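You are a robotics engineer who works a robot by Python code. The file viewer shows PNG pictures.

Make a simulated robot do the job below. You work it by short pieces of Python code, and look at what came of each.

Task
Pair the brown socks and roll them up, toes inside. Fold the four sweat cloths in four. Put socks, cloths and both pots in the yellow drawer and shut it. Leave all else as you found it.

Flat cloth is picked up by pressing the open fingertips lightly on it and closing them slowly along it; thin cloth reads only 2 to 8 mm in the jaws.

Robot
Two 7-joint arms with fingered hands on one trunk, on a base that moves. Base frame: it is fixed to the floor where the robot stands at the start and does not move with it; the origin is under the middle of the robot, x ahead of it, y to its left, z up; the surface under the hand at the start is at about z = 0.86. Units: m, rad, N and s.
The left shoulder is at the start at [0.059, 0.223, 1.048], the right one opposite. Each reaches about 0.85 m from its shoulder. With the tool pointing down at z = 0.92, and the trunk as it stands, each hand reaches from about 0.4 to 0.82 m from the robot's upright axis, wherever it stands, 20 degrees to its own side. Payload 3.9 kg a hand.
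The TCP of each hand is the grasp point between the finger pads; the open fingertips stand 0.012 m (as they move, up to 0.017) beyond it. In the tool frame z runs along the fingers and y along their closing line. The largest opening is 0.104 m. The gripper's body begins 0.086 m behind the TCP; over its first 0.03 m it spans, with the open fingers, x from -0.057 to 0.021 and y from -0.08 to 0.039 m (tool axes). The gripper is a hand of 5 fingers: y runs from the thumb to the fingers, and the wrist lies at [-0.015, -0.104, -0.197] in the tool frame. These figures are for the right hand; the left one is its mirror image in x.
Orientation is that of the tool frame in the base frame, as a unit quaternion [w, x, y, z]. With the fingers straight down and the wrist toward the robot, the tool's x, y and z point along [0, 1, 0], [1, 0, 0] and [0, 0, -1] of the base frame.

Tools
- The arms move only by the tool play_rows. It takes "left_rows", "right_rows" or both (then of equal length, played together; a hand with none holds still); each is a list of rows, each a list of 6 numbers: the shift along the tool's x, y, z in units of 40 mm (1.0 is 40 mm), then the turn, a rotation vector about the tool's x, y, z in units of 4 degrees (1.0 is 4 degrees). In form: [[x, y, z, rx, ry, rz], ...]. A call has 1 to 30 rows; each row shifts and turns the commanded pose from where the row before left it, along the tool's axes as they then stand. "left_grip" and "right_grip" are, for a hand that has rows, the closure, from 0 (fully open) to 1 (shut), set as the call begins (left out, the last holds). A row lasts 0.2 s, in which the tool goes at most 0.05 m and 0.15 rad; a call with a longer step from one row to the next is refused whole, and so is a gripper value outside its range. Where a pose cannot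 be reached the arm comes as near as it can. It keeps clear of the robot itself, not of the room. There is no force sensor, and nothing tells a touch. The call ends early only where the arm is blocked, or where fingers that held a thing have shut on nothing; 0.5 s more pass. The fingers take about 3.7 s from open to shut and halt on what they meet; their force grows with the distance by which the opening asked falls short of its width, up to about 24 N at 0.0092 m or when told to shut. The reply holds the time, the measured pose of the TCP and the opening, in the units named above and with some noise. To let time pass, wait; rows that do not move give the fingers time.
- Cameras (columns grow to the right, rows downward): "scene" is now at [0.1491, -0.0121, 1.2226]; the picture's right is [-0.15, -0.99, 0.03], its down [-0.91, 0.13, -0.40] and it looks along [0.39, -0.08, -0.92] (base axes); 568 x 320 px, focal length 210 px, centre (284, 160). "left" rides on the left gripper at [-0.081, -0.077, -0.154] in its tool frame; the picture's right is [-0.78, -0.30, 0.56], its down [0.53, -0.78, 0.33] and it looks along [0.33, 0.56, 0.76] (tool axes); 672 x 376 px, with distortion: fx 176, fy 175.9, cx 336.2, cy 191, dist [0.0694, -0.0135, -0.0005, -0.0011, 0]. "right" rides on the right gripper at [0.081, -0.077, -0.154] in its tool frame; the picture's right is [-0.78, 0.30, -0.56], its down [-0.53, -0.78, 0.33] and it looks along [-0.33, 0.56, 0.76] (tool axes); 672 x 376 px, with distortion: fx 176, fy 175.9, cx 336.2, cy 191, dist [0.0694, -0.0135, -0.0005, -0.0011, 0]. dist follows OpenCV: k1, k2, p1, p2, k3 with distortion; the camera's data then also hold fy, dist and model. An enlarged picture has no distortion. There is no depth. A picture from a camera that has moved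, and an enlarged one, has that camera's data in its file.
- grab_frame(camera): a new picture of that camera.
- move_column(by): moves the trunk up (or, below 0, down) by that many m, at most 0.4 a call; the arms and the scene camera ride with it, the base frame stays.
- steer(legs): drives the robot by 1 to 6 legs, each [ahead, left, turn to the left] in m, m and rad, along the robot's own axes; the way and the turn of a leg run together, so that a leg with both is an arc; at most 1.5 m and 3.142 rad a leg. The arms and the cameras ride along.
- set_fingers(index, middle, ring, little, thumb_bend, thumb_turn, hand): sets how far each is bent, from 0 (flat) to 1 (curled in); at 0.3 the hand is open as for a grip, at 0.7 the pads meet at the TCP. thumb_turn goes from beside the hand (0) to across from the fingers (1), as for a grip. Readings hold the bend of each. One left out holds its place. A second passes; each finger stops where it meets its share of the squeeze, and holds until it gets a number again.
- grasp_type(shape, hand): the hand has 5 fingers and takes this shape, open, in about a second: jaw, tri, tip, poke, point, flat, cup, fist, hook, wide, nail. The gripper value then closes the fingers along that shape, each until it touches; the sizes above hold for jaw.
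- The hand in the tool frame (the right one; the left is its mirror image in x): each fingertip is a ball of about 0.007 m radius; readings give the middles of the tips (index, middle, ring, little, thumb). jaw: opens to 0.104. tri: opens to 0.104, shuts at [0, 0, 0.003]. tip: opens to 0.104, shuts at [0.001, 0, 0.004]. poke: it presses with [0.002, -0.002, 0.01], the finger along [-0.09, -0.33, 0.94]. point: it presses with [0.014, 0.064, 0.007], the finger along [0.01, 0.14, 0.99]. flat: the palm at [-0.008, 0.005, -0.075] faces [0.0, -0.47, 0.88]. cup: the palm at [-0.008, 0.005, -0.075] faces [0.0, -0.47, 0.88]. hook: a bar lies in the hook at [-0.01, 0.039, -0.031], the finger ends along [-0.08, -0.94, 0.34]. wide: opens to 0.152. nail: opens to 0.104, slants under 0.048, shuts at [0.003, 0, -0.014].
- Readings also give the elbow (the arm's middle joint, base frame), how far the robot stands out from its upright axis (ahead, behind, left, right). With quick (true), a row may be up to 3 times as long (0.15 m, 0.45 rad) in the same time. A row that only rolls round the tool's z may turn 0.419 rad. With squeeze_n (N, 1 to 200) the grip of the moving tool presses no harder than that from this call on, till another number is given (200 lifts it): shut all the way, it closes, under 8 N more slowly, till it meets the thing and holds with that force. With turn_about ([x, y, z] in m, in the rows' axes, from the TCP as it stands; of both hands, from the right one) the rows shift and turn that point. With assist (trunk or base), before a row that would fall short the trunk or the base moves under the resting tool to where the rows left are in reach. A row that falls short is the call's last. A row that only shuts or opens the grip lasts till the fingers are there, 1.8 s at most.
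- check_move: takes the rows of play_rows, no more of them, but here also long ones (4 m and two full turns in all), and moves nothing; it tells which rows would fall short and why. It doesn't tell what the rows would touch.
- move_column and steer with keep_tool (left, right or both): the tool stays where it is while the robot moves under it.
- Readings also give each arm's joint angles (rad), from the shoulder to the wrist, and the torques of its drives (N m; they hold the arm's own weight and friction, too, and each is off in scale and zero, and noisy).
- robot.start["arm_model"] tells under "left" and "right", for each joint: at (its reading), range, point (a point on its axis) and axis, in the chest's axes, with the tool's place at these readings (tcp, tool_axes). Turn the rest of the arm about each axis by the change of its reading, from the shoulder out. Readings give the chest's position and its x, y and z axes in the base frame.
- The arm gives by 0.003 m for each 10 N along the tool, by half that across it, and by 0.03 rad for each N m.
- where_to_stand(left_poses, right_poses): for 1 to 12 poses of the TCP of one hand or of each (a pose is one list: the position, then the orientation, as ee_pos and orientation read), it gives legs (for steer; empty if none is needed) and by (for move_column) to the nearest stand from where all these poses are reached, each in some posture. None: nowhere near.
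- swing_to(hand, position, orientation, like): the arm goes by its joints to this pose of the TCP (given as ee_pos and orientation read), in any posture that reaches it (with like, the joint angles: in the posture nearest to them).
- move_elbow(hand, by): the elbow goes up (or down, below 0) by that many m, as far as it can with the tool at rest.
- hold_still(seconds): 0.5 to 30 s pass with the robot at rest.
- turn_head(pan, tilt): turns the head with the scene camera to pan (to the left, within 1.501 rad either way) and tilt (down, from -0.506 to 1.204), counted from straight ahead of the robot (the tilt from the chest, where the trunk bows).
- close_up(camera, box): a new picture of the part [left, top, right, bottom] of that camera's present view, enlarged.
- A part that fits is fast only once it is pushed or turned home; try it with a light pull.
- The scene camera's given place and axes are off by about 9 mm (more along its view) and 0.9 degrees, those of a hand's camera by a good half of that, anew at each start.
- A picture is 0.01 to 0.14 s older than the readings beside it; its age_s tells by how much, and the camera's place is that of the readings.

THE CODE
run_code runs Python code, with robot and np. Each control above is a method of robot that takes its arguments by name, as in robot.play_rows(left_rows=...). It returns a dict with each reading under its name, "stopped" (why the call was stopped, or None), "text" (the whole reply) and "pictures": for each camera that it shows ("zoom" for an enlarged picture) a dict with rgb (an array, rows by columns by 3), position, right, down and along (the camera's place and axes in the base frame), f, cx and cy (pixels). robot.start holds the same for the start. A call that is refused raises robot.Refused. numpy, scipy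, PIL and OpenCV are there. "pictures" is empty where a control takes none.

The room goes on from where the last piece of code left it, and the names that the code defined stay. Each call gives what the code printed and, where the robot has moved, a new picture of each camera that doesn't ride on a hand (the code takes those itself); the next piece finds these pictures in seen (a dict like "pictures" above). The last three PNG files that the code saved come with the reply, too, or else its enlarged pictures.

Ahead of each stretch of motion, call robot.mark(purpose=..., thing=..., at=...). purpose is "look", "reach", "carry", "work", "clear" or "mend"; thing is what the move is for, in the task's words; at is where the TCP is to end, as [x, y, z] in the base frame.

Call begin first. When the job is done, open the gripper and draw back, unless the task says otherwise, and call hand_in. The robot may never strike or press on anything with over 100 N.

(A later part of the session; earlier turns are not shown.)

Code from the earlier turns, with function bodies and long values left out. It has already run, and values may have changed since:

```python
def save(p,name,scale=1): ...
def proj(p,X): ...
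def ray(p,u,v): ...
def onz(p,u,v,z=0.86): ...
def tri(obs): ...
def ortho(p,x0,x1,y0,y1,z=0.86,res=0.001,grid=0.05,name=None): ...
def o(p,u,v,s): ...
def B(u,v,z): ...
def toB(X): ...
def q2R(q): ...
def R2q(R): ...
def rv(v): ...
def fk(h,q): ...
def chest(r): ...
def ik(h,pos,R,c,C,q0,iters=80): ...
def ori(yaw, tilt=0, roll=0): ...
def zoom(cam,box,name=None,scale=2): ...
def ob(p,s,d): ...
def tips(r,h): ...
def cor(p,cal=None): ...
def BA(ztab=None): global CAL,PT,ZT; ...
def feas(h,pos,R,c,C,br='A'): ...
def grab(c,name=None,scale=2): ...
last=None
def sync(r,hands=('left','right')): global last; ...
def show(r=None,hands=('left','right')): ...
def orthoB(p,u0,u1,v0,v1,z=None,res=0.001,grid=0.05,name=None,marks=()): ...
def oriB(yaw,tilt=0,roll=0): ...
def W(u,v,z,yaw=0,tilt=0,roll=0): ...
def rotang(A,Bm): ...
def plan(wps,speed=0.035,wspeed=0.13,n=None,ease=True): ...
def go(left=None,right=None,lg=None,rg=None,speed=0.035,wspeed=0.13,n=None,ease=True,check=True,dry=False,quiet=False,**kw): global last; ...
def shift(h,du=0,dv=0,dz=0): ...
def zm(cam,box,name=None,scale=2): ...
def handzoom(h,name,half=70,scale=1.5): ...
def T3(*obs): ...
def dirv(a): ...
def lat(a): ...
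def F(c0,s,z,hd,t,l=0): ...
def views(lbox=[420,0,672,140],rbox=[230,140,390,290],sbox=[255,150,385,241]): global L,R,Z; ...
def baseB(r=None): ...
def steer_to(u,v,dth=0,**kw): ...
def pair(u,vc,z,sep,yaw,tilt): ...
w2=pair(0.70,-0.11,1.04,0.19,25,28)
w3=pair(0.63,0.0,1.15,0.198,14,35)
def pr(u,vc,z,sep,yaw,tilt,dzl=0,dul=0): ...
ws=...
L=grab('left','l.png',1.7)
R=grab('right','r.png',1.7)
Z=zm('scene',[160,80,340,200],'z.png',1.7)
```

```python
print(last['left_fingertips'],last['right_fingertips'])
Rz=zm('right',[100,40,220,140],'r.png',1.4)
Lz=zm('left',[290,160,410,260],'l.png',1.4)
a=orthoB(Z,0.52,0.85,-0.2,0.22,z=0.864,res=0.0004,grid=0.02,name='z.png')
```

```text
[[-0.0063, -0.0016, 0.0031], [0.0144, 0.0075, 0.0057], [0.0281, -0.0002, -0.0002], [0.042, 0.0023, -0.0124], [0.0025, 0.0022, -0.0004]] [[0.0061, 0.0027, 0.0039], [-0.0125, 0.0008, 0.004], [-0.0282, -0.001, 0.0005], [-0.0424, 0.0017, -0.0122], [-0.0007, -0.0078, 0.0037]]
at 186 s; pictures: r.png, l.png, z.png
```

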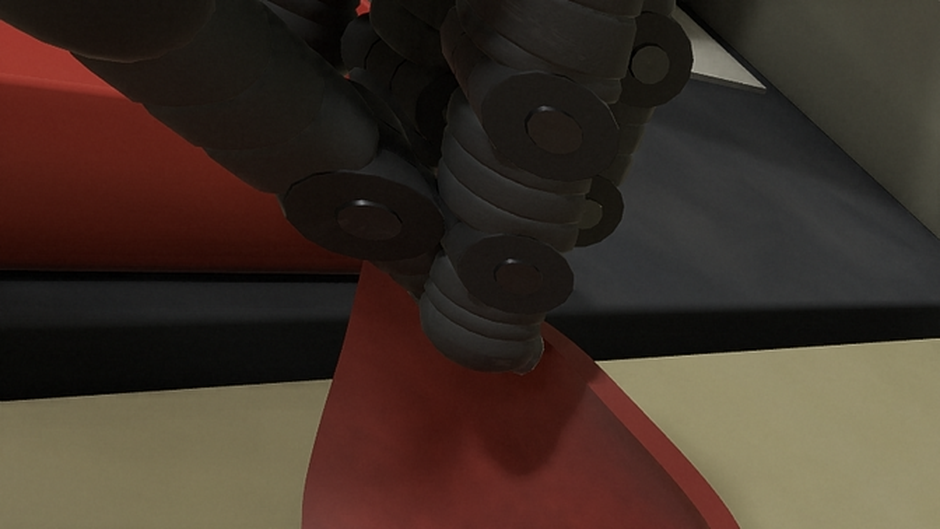

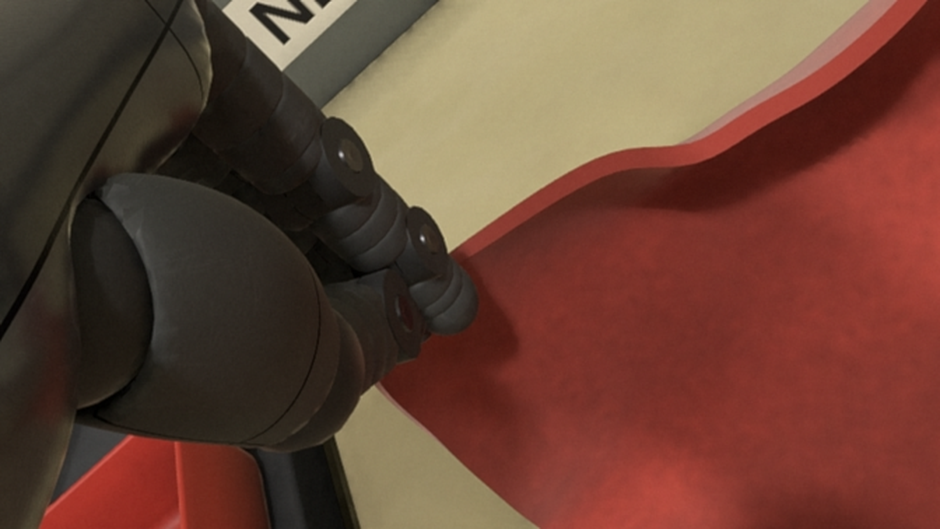

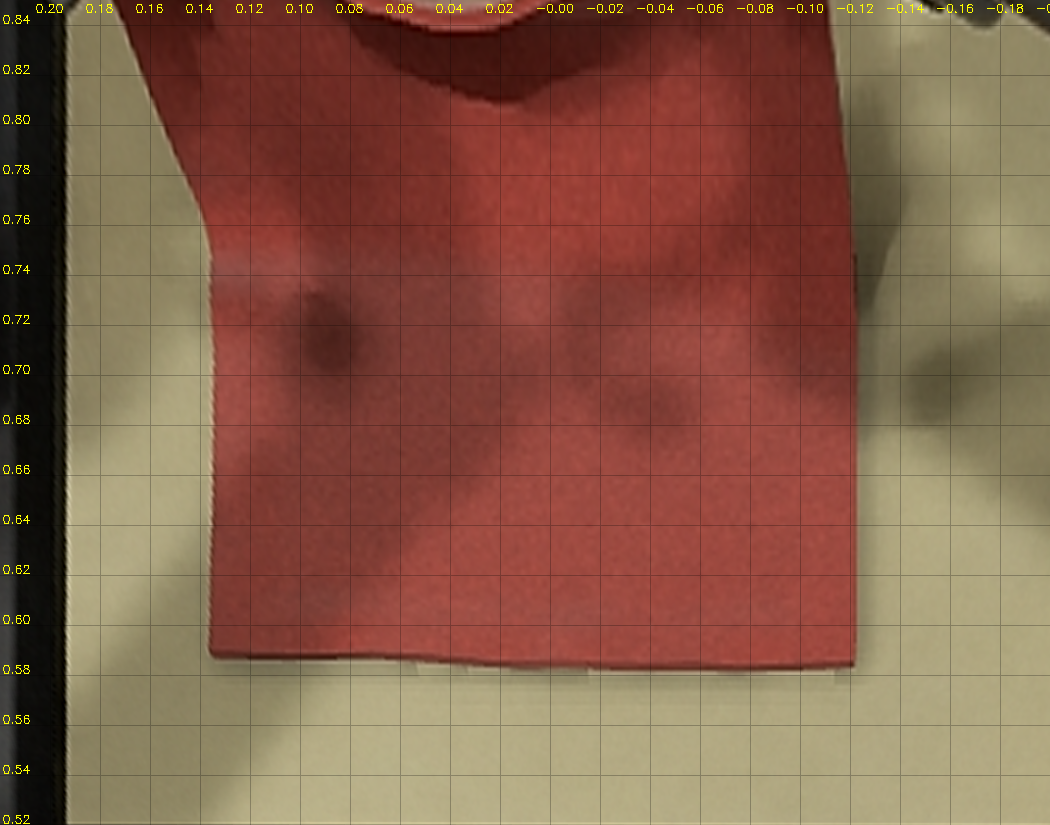

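```python
r=go(left=[W(0.712,0.118,0.967,-14,24),W(0.65,0.122,0.947,-14,26),W(0.608,0.124,0.908,-14,28),W(0.596,0.125,0.886,-14,28)],
     right=[W(0.712,-0.084,0.97,14,24),W(0.65,-0.085,0.95,14,27),W(0.608,-0.086,0.908,14,30),W(0.595,-0.086,0.886,14,30)],speed=0.015)
L=grab('left','l.png',1.7);R=grab('right','r.png',1.7);Z=zm('scene',[160,100,340,220],'z.png',1.7)
```

```text
t 189.5 stopped None base [0.1386, -0.0733, 0.381] chest [0.1206, -0.0789, 1.1794] pitch 1.9
left uvz [0.5951 0.1244 0.8862] err mm [-0.9 -0.6  0.2] rot err [ 0.2 -0.2 -0.3] gap 0.0 bend [0.71, 0.67, 0.72, 0.72, 0.73, 1.0]
   tipz [0.8827 0.8846 0.8861 0.898  0.8876] q [0.564, 1.157, -0.937, 2.098, 0.084, -0.66, 1.173] tau [9.13, 9.71, 4.87, 4.26, -1.02, 0.3, -0.1] elbow [0.21 0.4  1.06]
right uvz [ 0.5924 -0.0845  0.8879] err mm [-2.6  1.5  1.9] rot err [ 0.2 -0.  -0.3] gap 0.0 bend [0.69, 0.71, 0.72, 0.72, 0.7, 1.0]
   tipz [0.8858 0.8849 0.887  0.8994 0.8808] q [1.03, 0.38, -1.52, 1.932, -0.129, -1.311, 1.422] tau [14.41, -0.62, 7.0, 3.12, -0.92, -0.04, -0.1] elbow [ 0.38 -0.45  1.01]
at 190 s; pictures: scene, l.png, r.png, z.png
```

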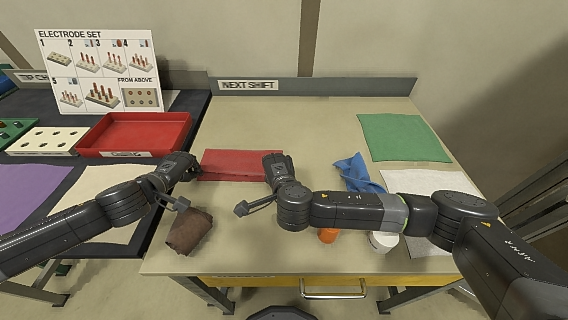

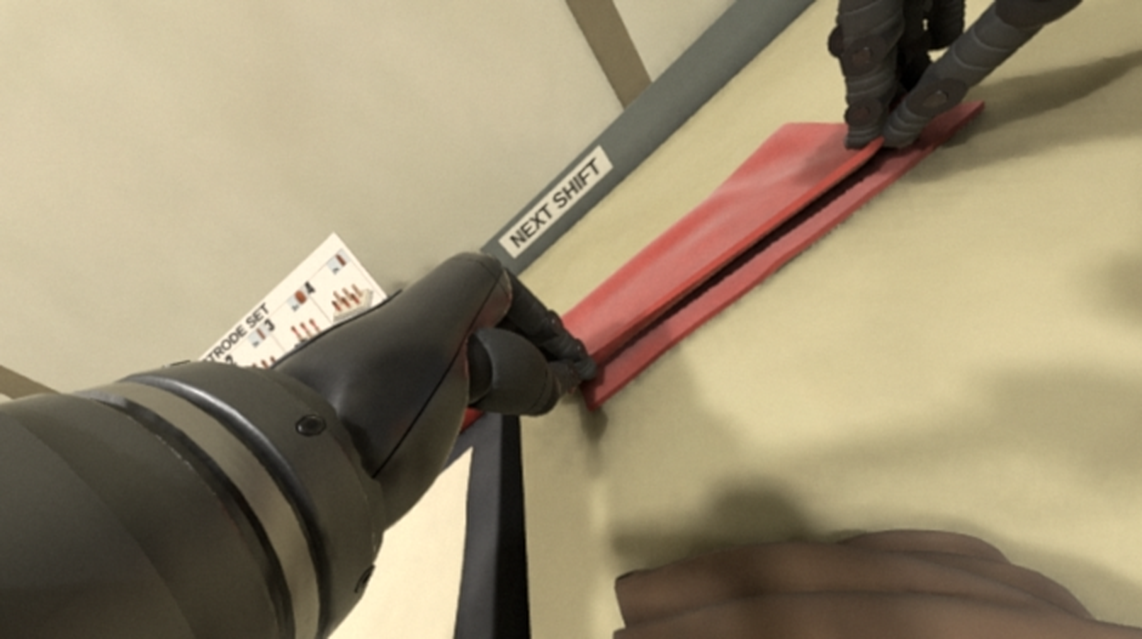

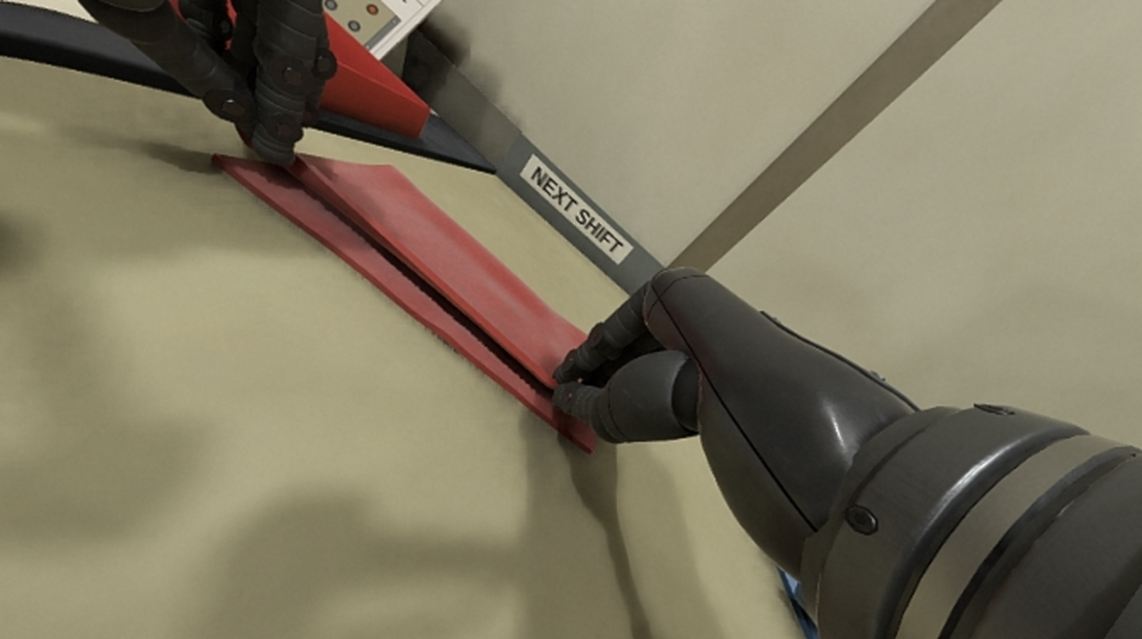

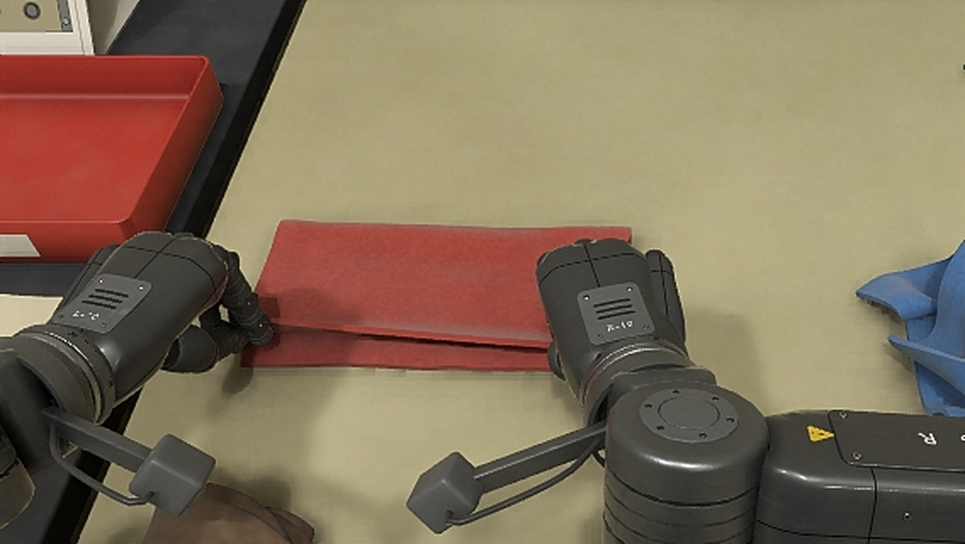

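```python
def PB(p,s,u,v,z): return toB(onz(cor(p),(u+0.5)/s,(v+0.5)/s,z)).round(4)
print('lower',PB(Z,1.7,241,366,0.864),PB(Z,1.7,550,373,0.864),T3((L,1.7,983,102),(R,1.7,591,450)),T3((L,1.7,590,407),(R,1.7,213,156)))
for z in [0.872,0.878,0.884]:
    print(z,'scene',PB(Z,1.7,285,324,z),PB(Z,1.7,545,346,z),'R',PB(R,1.7,300,173,z),PB(R,1.7,420,285,z),PB(R,1.7,540,377,z),'L',PB(L,1.7,610,352,z),PB(L,1.7,870,150,z))
```

```text
lower [0.5848 0.1341 0.864 ] [ 0.5789 -0.0702  0.864 ] (array([ 0.5849, -0.1209,  0.8652]), [0.0005, 0.0005]) (array([0.584 , 0.1324, 0.8672]), [0.0006, 0.0006])
0.872 scene [0.614  0.1101 0.872 ] [ 0.5951 -0.0664  0.872 ] R [0.6129 0.1191 0.872 ] [0.5979 0.0246 0.872 ] [ 0.6007 -0.068   0.872 ] L [0.611  0.1021 0.872 ] [ 0.6047 -0.0847  0.872 ]
0.878 scene [0.6091 0.1073 0.878 ] [ 0.5904 -0.0671  0.878 ] R [0.6034 0.1106 0.878 ] [0.5893 0.0211 0.878 ] [ 0.5918 -0.0665  0.878 ] L [0.602  0.1013 0.878 ] [ 0.596  -0.0759  0.878 ]
0.884 scene [0.6042 0.1045 0.884 ] [ 0.5857 -0.0678  0.884 ] R [0.5939 0.102  0.884 ] [0.5806 0.0176 0.884 ] [ 0.583  -0.0649  0.884 ] L [0.593  0.1004 0.884 ] [ 0.5874 -0.067   0.884 ]
at 190 s; pictures: none, as the robot has not moved
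```

```python
r=go(left=[W(0.584,0.124,0.889,-14,28),W(0.571,0.124,0.881,-14,28)],right=[W(0.588,-0.086,0.888,14,30),W(0.581,-0.086,0.880,14,30)],speed=0.008,quiet=True)
Z0=zm('scene',[160,100,340,220],'z0.png',1.7)
robot.mark(purpose="clear", thing="red sweat cloth", at=B(0.56,-0.10,0.93).tolist())
r=go(left=W(0.565,0.126,0.888,-14,26),right=W(0.575,-0.088,0.887,14,28),lg=0.78,rg=0.78,n=5,quiet=True)
r=go(left=[W(0.552,0.13,0.902,-14,24),W(0.55,0.15,0.975,-20,15)],right=[W(0.56,-0.093,0.90,16,26),W(0.585,-0.14,0.95,42,14)],rg=0.65,speed=0.022)
R=grab('right','r.png',1.7);Z=zm('scene',[170,110,330,210],'z.png',1.7)
```

```text
t 195.2 stopped None base [0.1386, -0.0733, 0.381] chest [0.1209, -0.0792, 1.1789] pitch 1.9
left uvz [0.5491 0.1504 0.9755] err mm [-0.9  0.4  0.5] rot err [-0.1 -0.3  0.3] gap 0.0221 bend [0.61, 0.61, 0.61, 0.61, 0.62, 1.0]
   tipz [0.9765 0.9761 0.9804 0.9919 0.968 ] q [0.859, 1.388, -0.901, 2.234, 0.93, -0.799, 0.654] tau [7.09, 8.19, 5.02, 2.33, -0.88, 1.02, -0.01] elbow [0.19 0.42 1.14]
right uvz [ 0.5839 -0.1398  0.9512] err mm [-1.1  0.2  1.2] rot err [ 0.   0.1 -0.1] gap 0.037 bend [0.57, 0.56, 0.56, 0.56, 0.56, 1.0]
   tipz [0.9532 0.9534 0.9569 0.9695 0.9421] q [1.381, 0.684, -1.496, 1.983, 0.813, -0.852, 0.77] tau [14.52, 0.14, 8.13, 1.77, -0.53, 0.57, 0.02] elbow [ 0.38 -0.54  1.12]
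at 195 s; pictures: scene, z0.png, r.png, z.png
```

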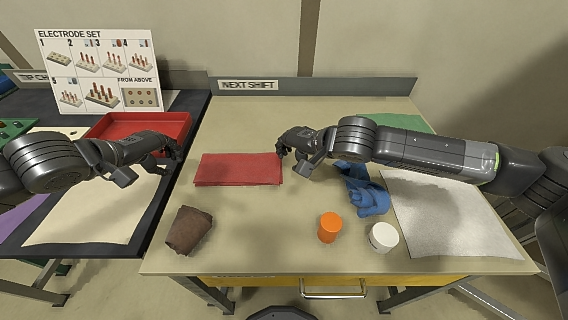

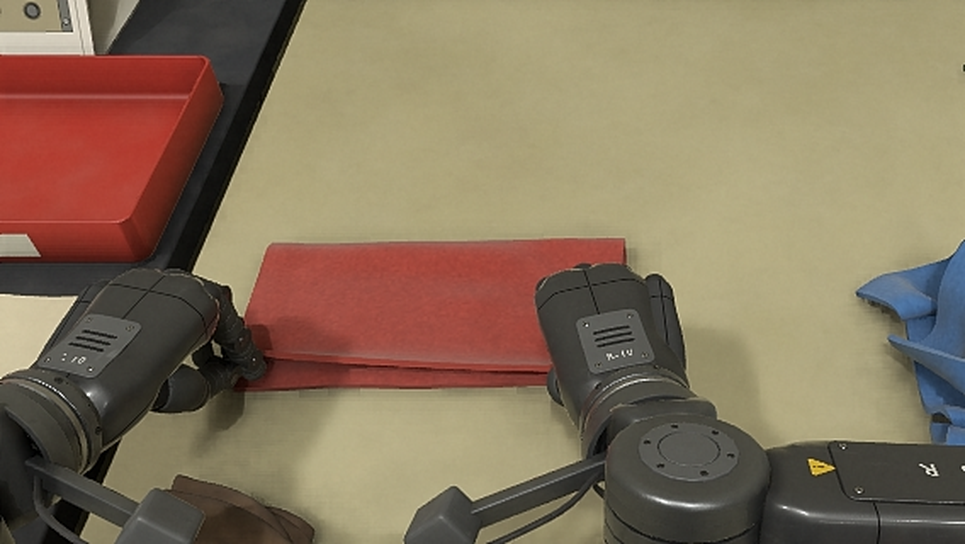

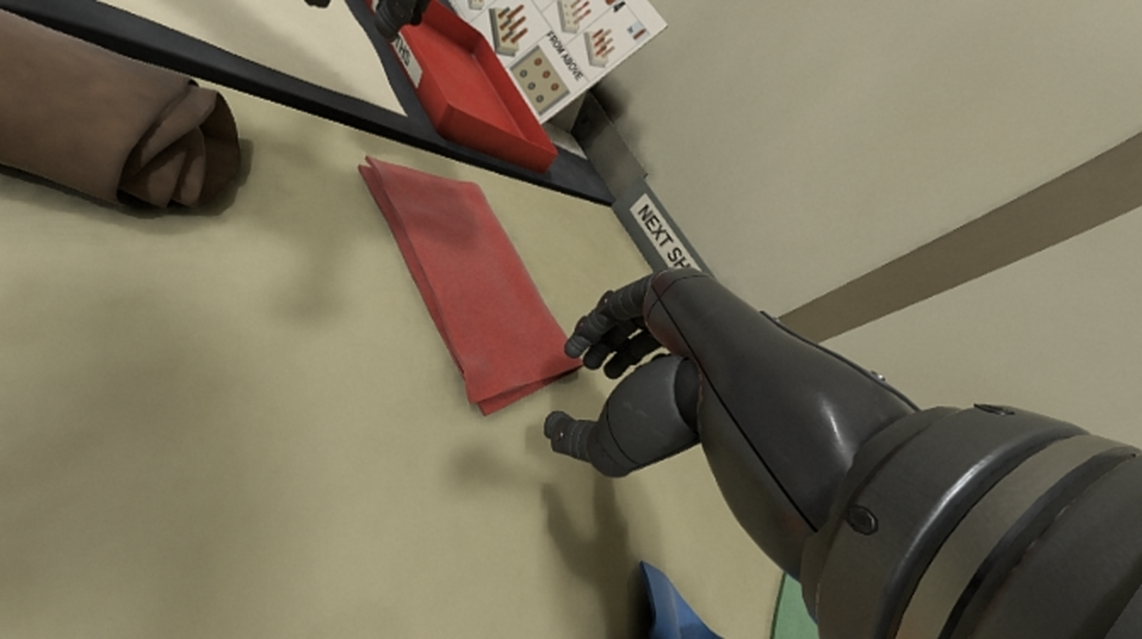

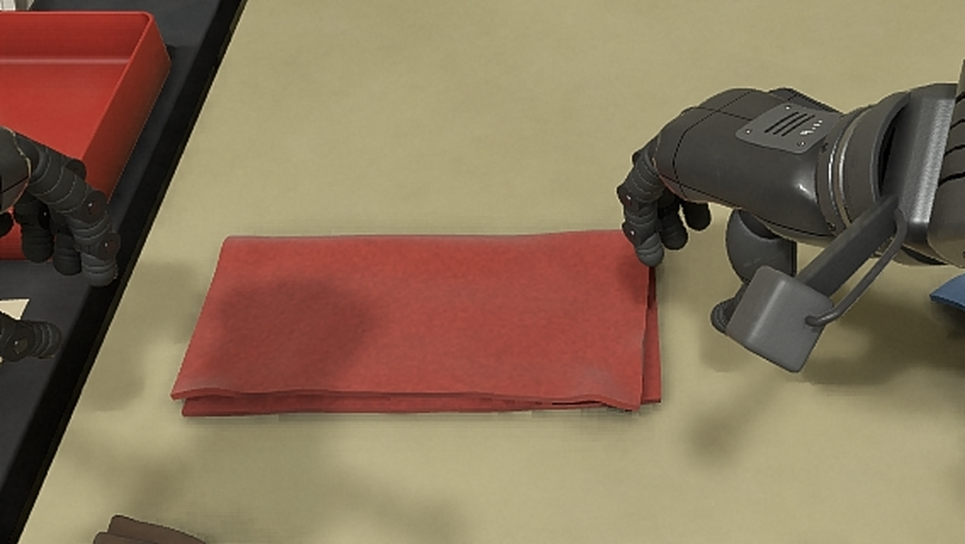

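```python
a=orthoB(Z,0.52,0.75,-0.17,0.19,z=0.867,res=0.0004,grid=0.02,name='z.png')
robot.mark(purpose="reach", thing="end of the red sweat cloth", at=B(0.627,-0.102,0.873).tolist())
r=go(left=[W(0.59,0.05,0.965,-55,8),W(0.625,-0.09,0.92,-88,-3),W(0.627,-0.103,0.89,-90,-4)],right=[W(0.58,-0.25,0.99,35,14),W(0.575,-0.37,1.0,28,14),W(0.575,-0.38,1.0,28,14)],lg=0.61)
L=zm('left',[270,140,470,290],'l.png',1.5);R=grab('right','r.png',1.7)
```

```text
t 199.0 stopped None base [0.1386, -0.0733, 0.381] chest [0.1225, -0.0814, 1.1792] pitch 2.0
left uvz [ 0.6263 -0.1025  0.8907] err mm [-0.7  0.5  0.7] rot err [-0.  -0.  -0.3] gap 0.0385 bend [0.54, 0.55, 0.54, 0.54, 0.55, 1.0]
   tipz [0.8844 0.885  0.8879 0.9007 0.8904] q [1.239, 0.349, -1.199, 1.241, 1.569, -1.257, -0.798] tau [16.38, 0.14, 5.25, 4.2, 0.47, 0.6, 0.03] elbow [0.42 0.2  1.07]
right uvz [ 0.5737 -0.3794  1.0003] err mm [-1.3  0.6  0.3] rot err [-0.   0.1 -0.1] gap 0.037 bend [0.57, 0.56, 0.56, 0.56, 0.56, 1.0]
   tipz [1.0023 1.0026 1.006  1.0186 0.9912] q [1.438, 1.325, -1.415, 2.1, 1.21, -0.74, 0.417] tau [10.2, 1.17, 7.74, 0.77, -0.3, 0.8, -0.01] elbow [ 0.22 -0.66  1.16]
at 199 s; pictures: scene, z.png, l.png, r.png
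```

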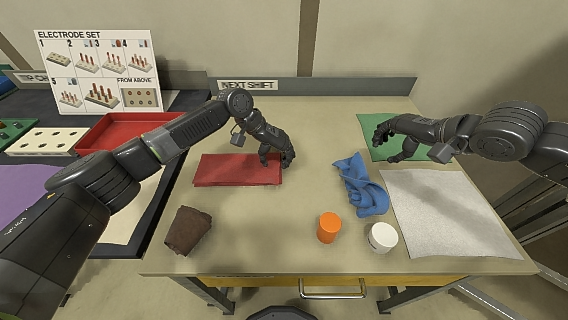

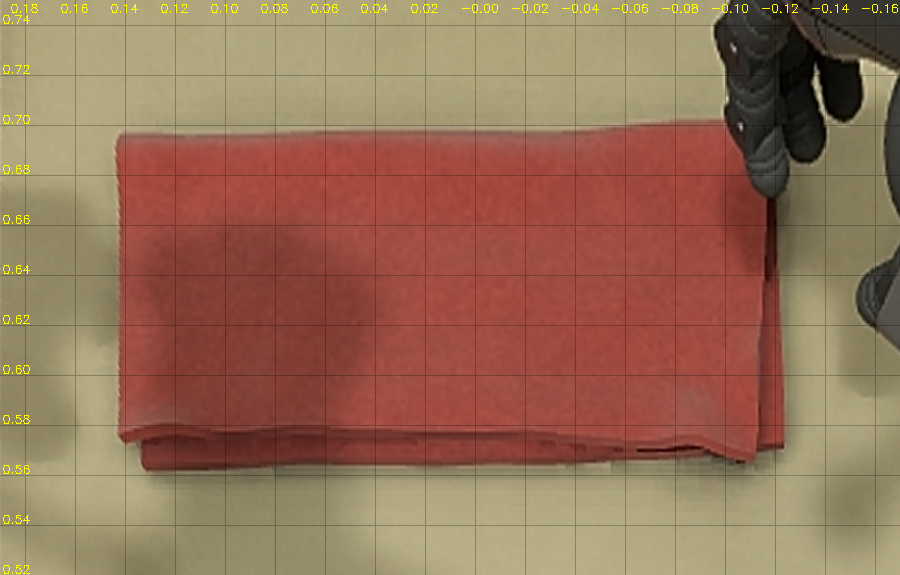

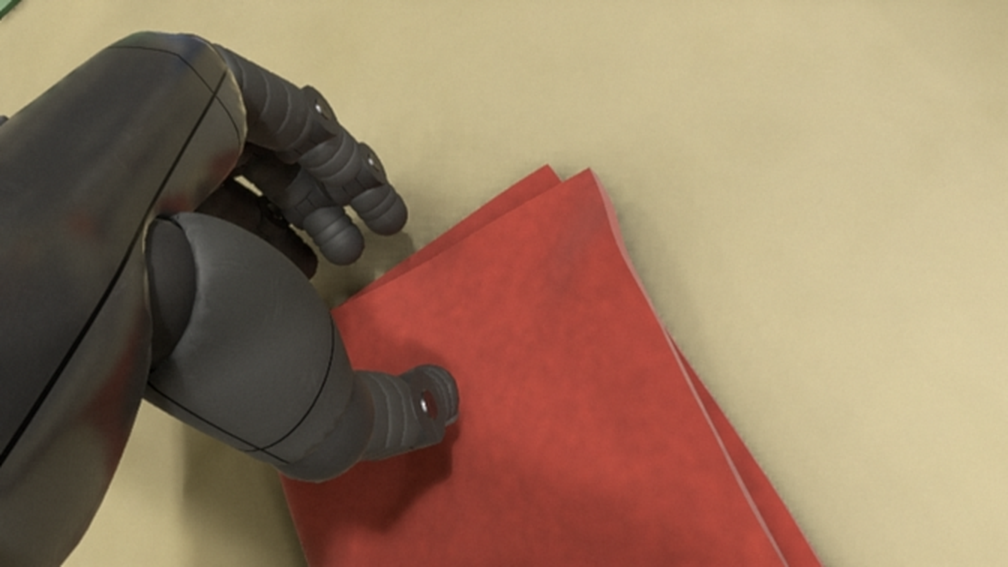

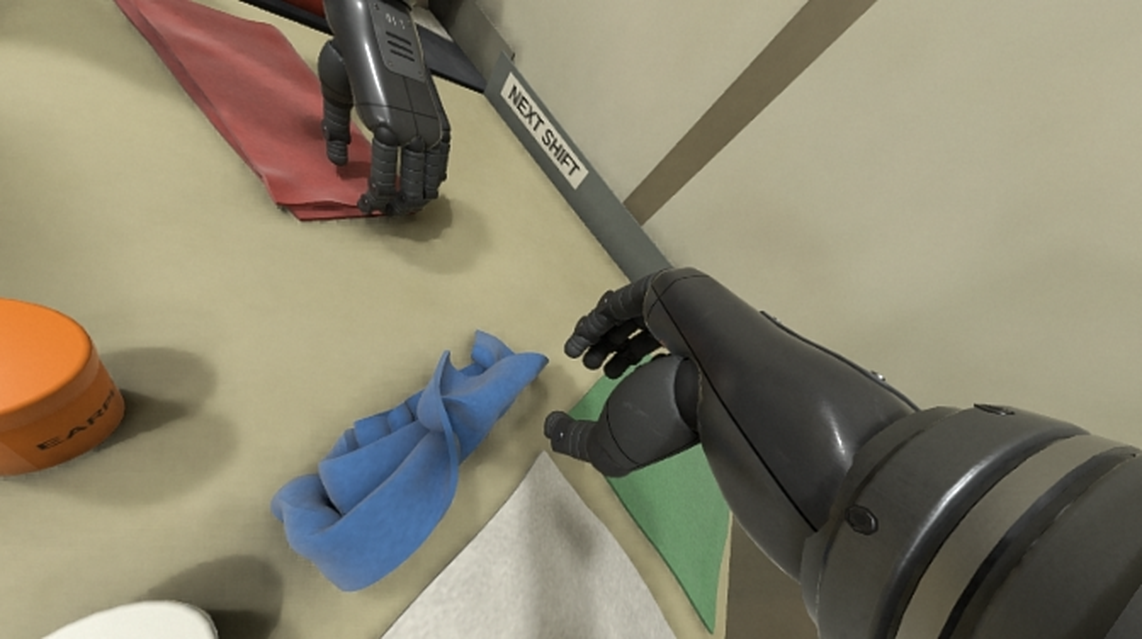

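```python
r=go(left=W(0.627,-0.105,0.8715,-90,-3),n=4)
r=go(left=W(0.627,-0.091,0.8708,-90,-2),lg=1.0,n=7,ease=False,squeeze_n=12)
print(r['left_fingertips'])
L=zm('left',[270,140,470,290],'l.png',1.5);R=zm('right',[130,50,290,160],'r.png',1.5)
```

```text
t 200.2 stopped None base [0.1386, -0.0732, 0.381] chest [0.1221, -0.0817, 1.1793] pitch 2.0
left uvz [ 0.6261 -0.1057  0.8738] err mm [-0.9 -0.7  2.3] rot err [ 0.1 -0.1  0.1] gap 0.0416 bend [0.54, 0.55, 0.54, 0.54, 0.53, 1.0]
   tipz [0.8679 0.8685 0.8714 0.8842 0.8718] q [1.208, 0.339, -1.196, 1.216, 1.566, -1.23, -0.834] tau [14.56, 0.32, 4.03, 3.76, 0.55, 0.69, -0.04] elbow [0.42 0.19 1.06]
t 202.1 stopped None base [0.1386, -0.0733, 0.381] chest [0.1218, -0.082, 1.1793] pitch 2.0
left uvz [ 0.6261 -0.0924  0.8755] err mm [-0.9 -1.4  4.7] rot err [0.  0.3 0. ] gap 0.0 bend [0.69, 0.7, 0.72, 0.71, 0.68, 1.0]
   tipz [0.8709 0.8702 0.8757 0.888  0.8727] q [1.194, 0.379, -1.176, 1.243, 1.581, -1.229, -0.86] tau [12.62, 1.37, 3.22, 2.7, -0.25, 0.15, -0.02] elbow [0.41 0.2  1.06]
[[-0.0061, 0.0041, 0.0044], [0.0112, 0.0034, 0.0052], [0.027, -0.0003, -0.0001], [0.0432, 0.0036, -0.0124], [-0.0005, -0.0177, 0.0034]]
at 202 s; pictures: scene, l.png, r.png
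```

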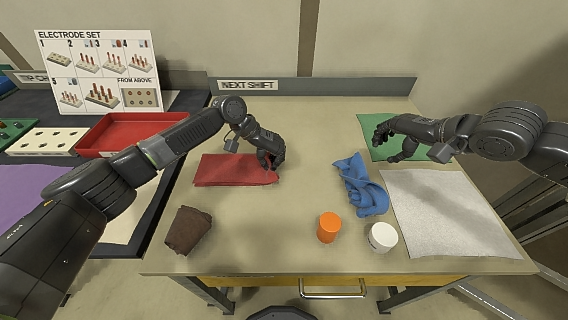

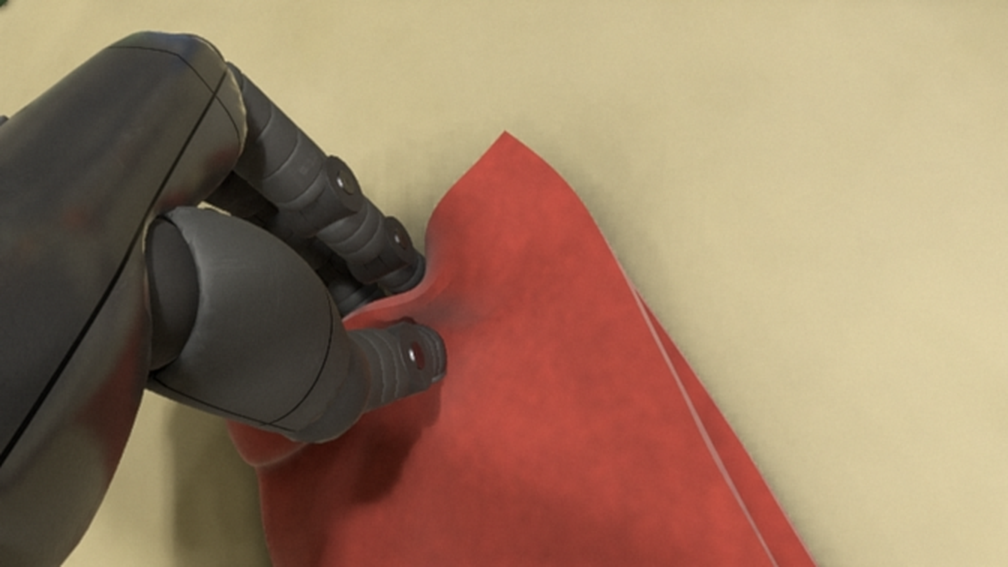

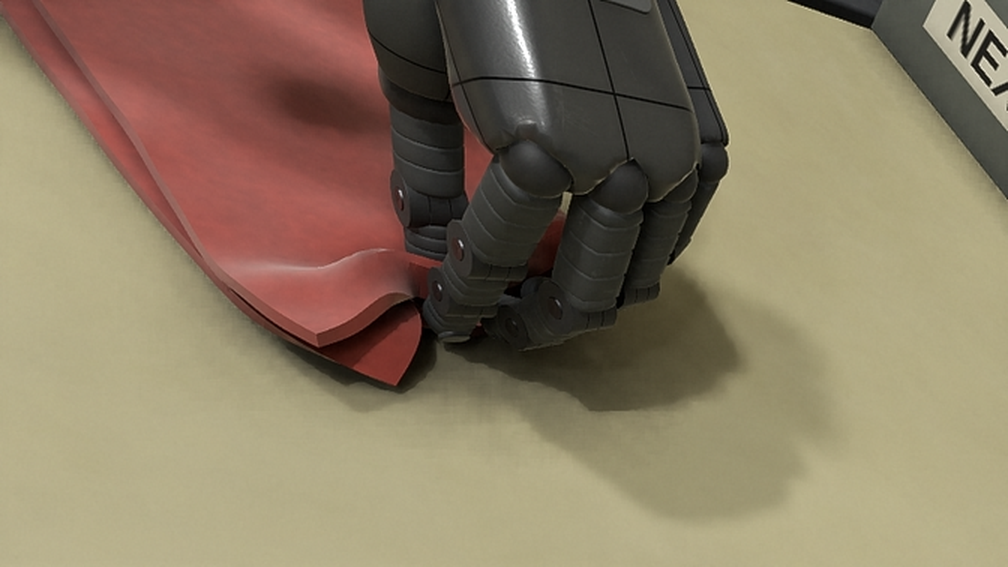

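```python
robot.mark(purpose="work", thing="fold the red sweat cloth in four", at=B(0.627,0.105,0.89).tolist())
r=go(left=[W(0.627,-0.088,0.892,-90,0),W(0.627,-0.062,0.937,-90,6)],speed=0.014)
print(r['left_fingertips'])
L=zm('left',[270,140,470,290],'l.png',1.5);R=zm('right',[70,0,290,160],'r.png',1.5)
```

```text
t 204.4 stopped None base [0.1386, -0.0733, 0.381] chest [0.1222, -0.0812, 1.1804] pitch 2.0
left uvz [ 0.6258 -0.0618  0.9381] err mm [-1.2  0.2  1.1] rot err [0.2 0.2 0. ] gap 0.0 bend [0.69, 0.71, 0.72, 0.72, 0.66, 1.0]
   tipz [0.9343 0.9333 0.9382 0.9502 0.9327] q [1.211, 0.499, -1.072, 1.328, 1.728, -1.272, -0.899] tau [15.95, 1.63, 5.02, 3.42, 0.72, 0.57, 0.0] elbow [0.4  0.24 1.08]
[[-0.0059, 0.0036, 0.0042], [0.0112, 0.0034, 0.0052], [0.027, -0.0003, -0.0001], [0.0429, 0.0022, -0.0118], [0.0002, -0.0151, 0.0039]]
at 204 s; pictures: scene, l.png, r.png
```

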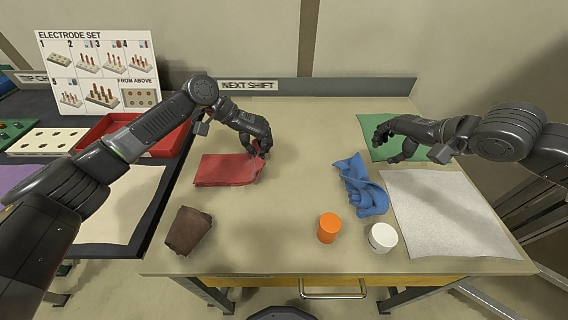

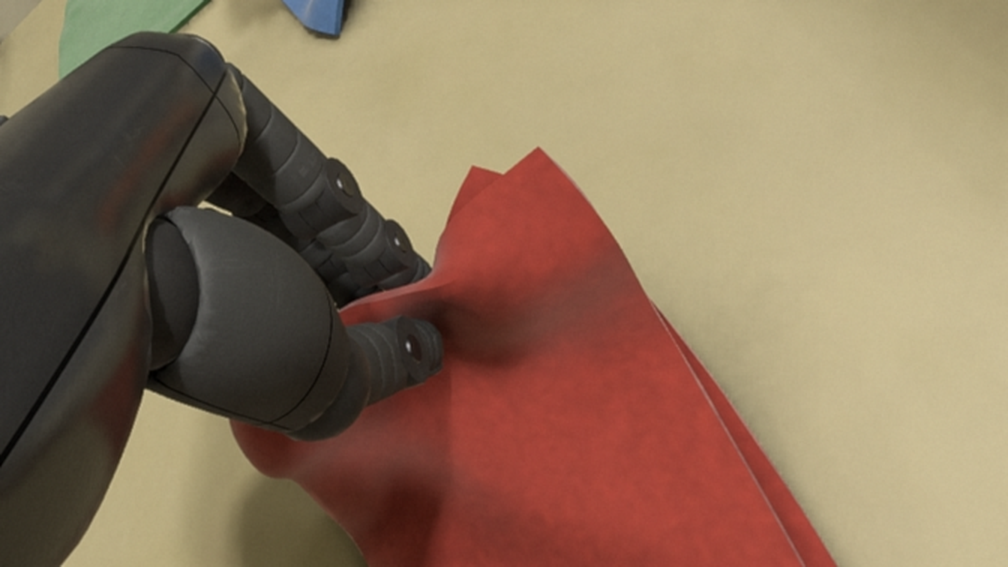

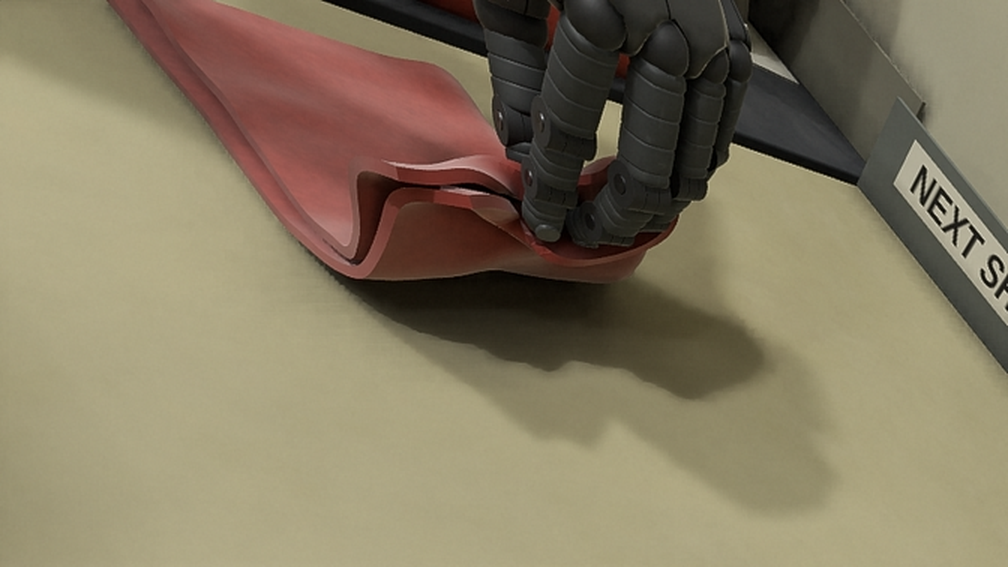

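```python
r=go(left=[W(0.627,-0.03,0.965,-90,11),W(0.627,0.01,0.975,-90,18),W(0.627,0.06,0.958,-90,28),W(0.627,0.10,0.915,-90,40)],speed=0.015)
L=zm('left',[250,110,490,300],'l.png',1.5);R=zm('right',[70,0,230,110],'r.png',1.5);Z=zm('scene',[160,110,290,210],'z.png',1.7)
```

```text
t 208.1 stopped None base [0.1386, -0.0733, 0.381] chest [0.1217, -0.0805, 1.1801] pitch 1.9
left uvz [0.626  0.1005 0.9153] err mm [-1.   0.5  0.3] rot err [-0.   0.1 -0.1] gap 0.0 bend [0.69, 0.7, 0.72, 0.72, 0.66, 1.0]
   tipz [0.9144 0.9135 0.9152 0.9257 0.9044] q [0.92, 0.668, -0.686, 0.901, 2.264, -1.552, -1.604] tau [14.59, 6.82, 3.64, 5.55, 1.29, 0.13, -0.02] elbow [0.34 0.29 1.02]
at 208 s; pictures: scene, l.png, r.png, z.png
```

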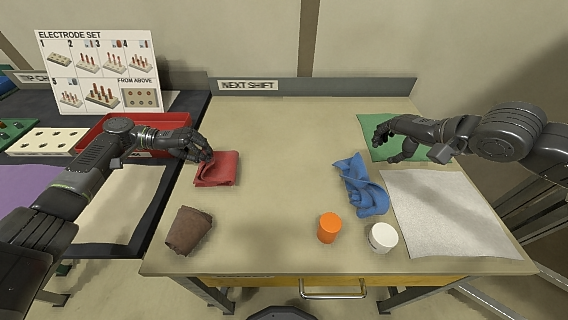

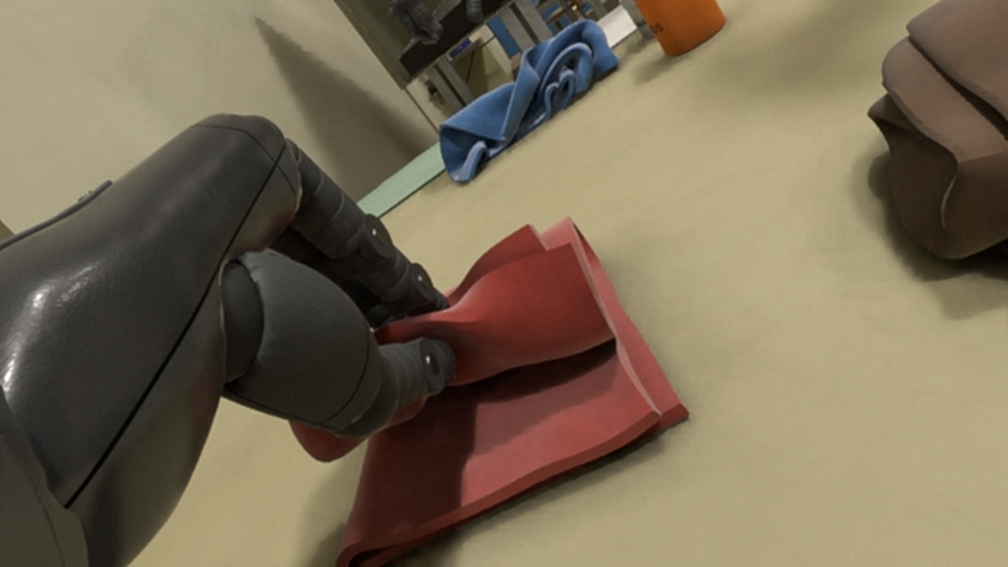

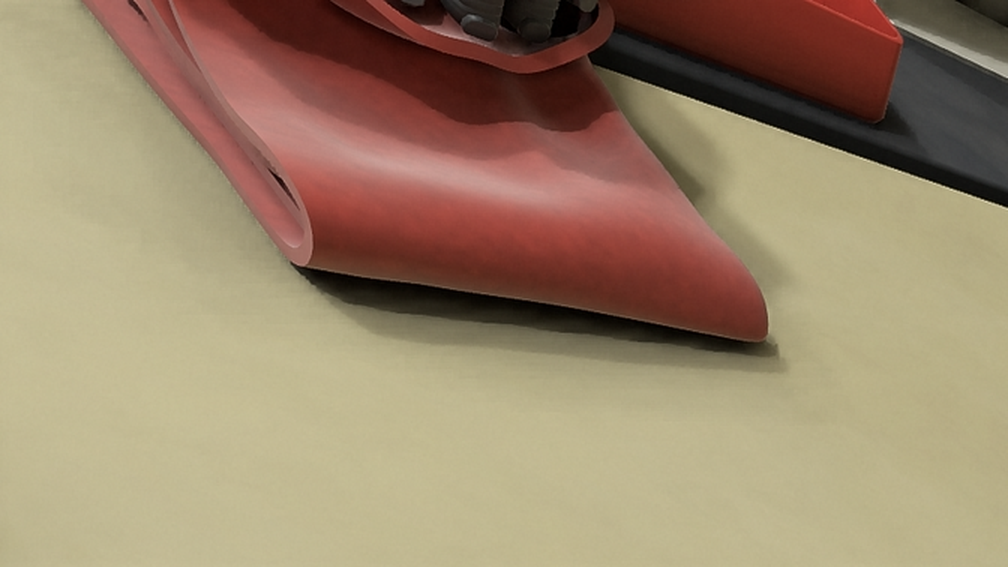

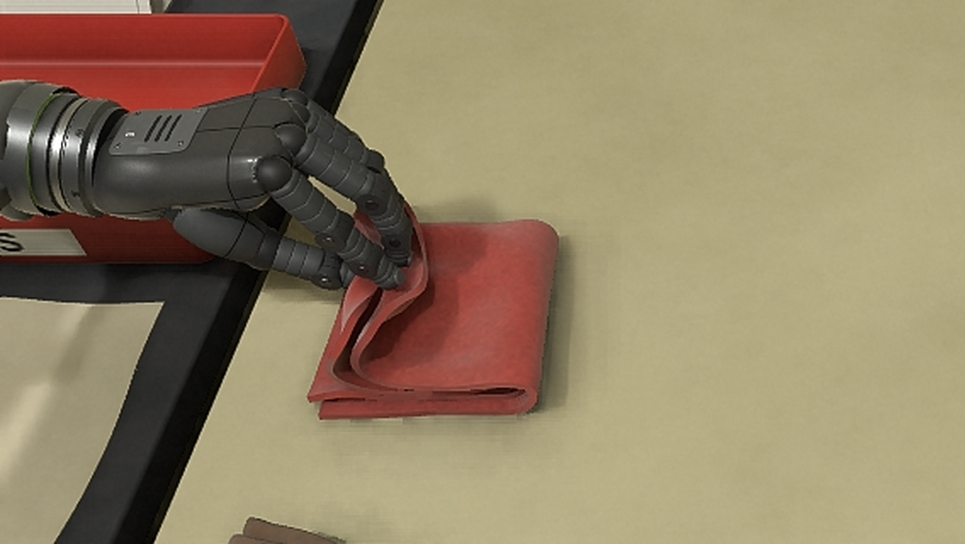

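```python
r=go(left=[W(0.627,0.112,0.903,-90,36),W(0.627,0.118,0.892,-90,32)],speed=0.008,quiet=True)
robot.mark(purpose="clear", thing="red sweat cloth", at=B(0.62,0.13,0.95).tolist())
r=go(left=W(0.627,0.128,0.900,-90,26),lg=0.7,n=6,quiet=True)
r=go(left=[W(0.627,0.14,0.92,-90,20),W(0.627,0.135,0.95,-90,15)],speed=0.015)
L=zm('left',[250,110,490,300],'l.png',1.5);R=zm('right',[70,0,230,110],'r.png',1.5);Z=zm('scene',[170,125,270,200],'z.png',1.7)
```

```text
t 213.6 stopped None base [0.1386, -0.0733, 0.381] chest [0.1217, -0.0805, 1.1796] pitch 2.0
left uvz [0.6259 0.1351 0.9503] err mm [-1.1  0.1  0.3] rot err [ 0.2 -0.1 -0.1] gap 0.0314 bend [0.58, 0.58, 0.58, 0.58, 0.58, 1.0]
   tipz [0.9529 0.9522 0.9552 0.968  0.9412] q [1.112, 0.792, -0.846, 1.133, 1.993, -1.527, -1.332] tau [14.58, 4.57, 4.13, 4.2, 0.91, 0.32, 0.02] elbow [0.34 0.32 1.08]
at 214 s; pictures: scene, l.png, r.png, z.png
```

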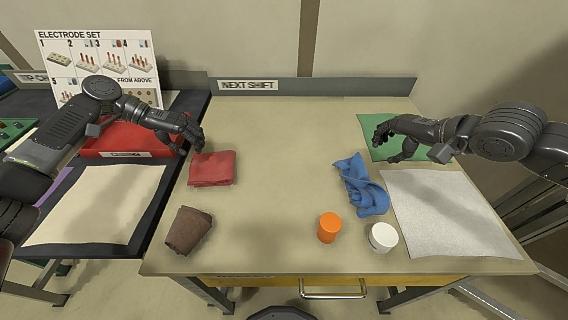

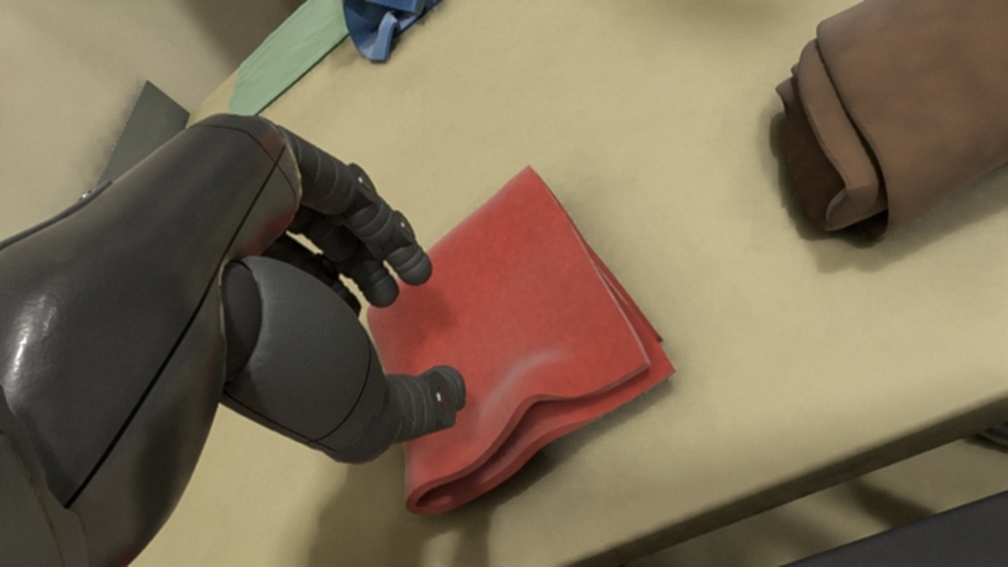

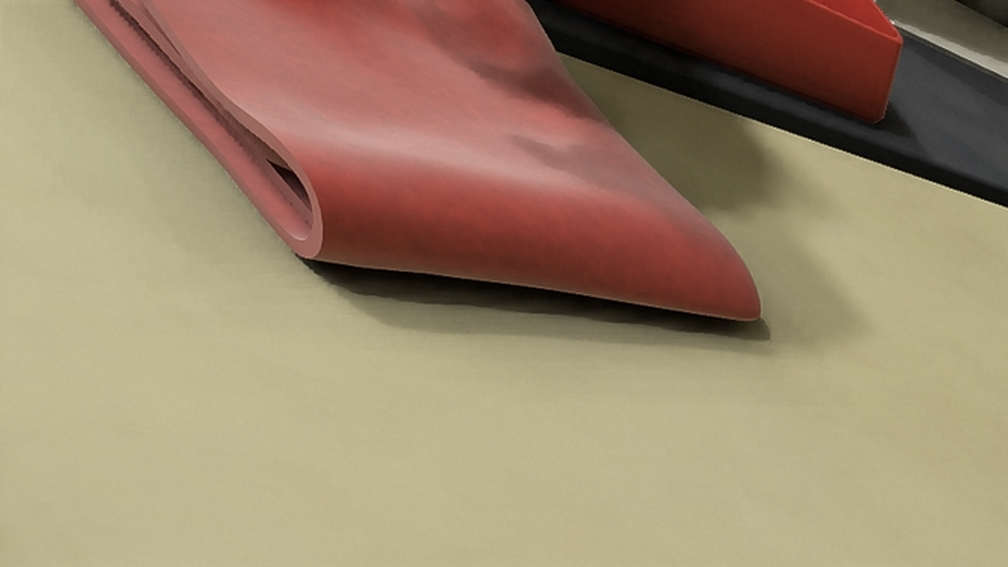

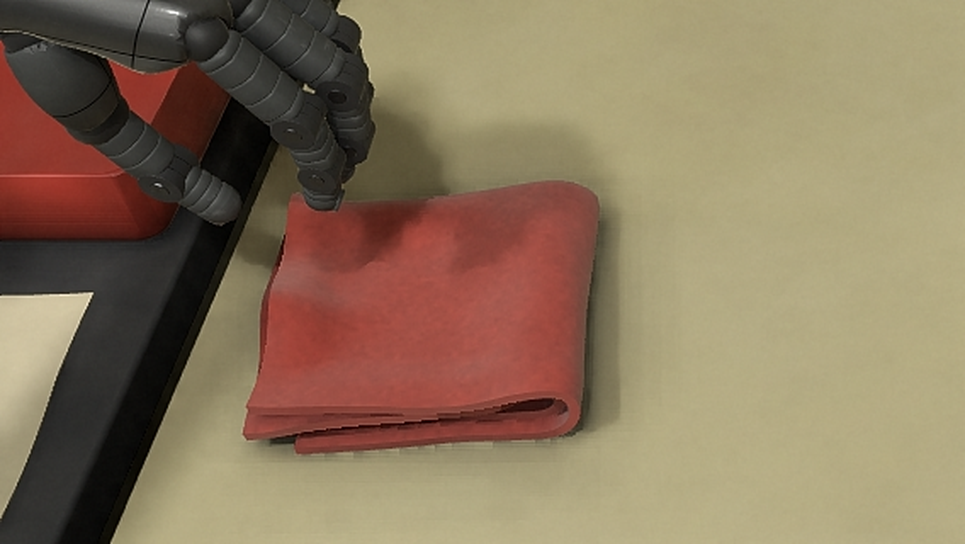

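```python
a=orthoB(Z,0.52,0.75,-0.05,0.2,z=0.87,res=0.0004,grid=0.02)
print('red packet',PB(Z,1.7,295,450,0.864),PB(Z,1.7,244,436,0.868),PB(Z,1.7,247,406,0.878),PB(Z,1.7,580,420,0.872),PB(Z,1.7,598,200,0.878),PB(Z,1.7,292,195,0.882))
Zb1=zm('scene',[310,145,410,222],'z.png',2);Rb1=zm('right',[145,175,345,360],'r.png',2);Lb1=zm('left',[300,60,400,140],'l.png',1.5)
```

```text
red packet [0.5626 0.1343 0.864 ] [0.5667 0.1547 0.868 ] [0.5742 0.1524 0.878 ] [0.5714 0.0197 0.872 ] [0.69   0.0291 0.878 ] [0.6893 0.1659 0.882 ]
at 214 s; pictures: z.png, r.png, l.png
```

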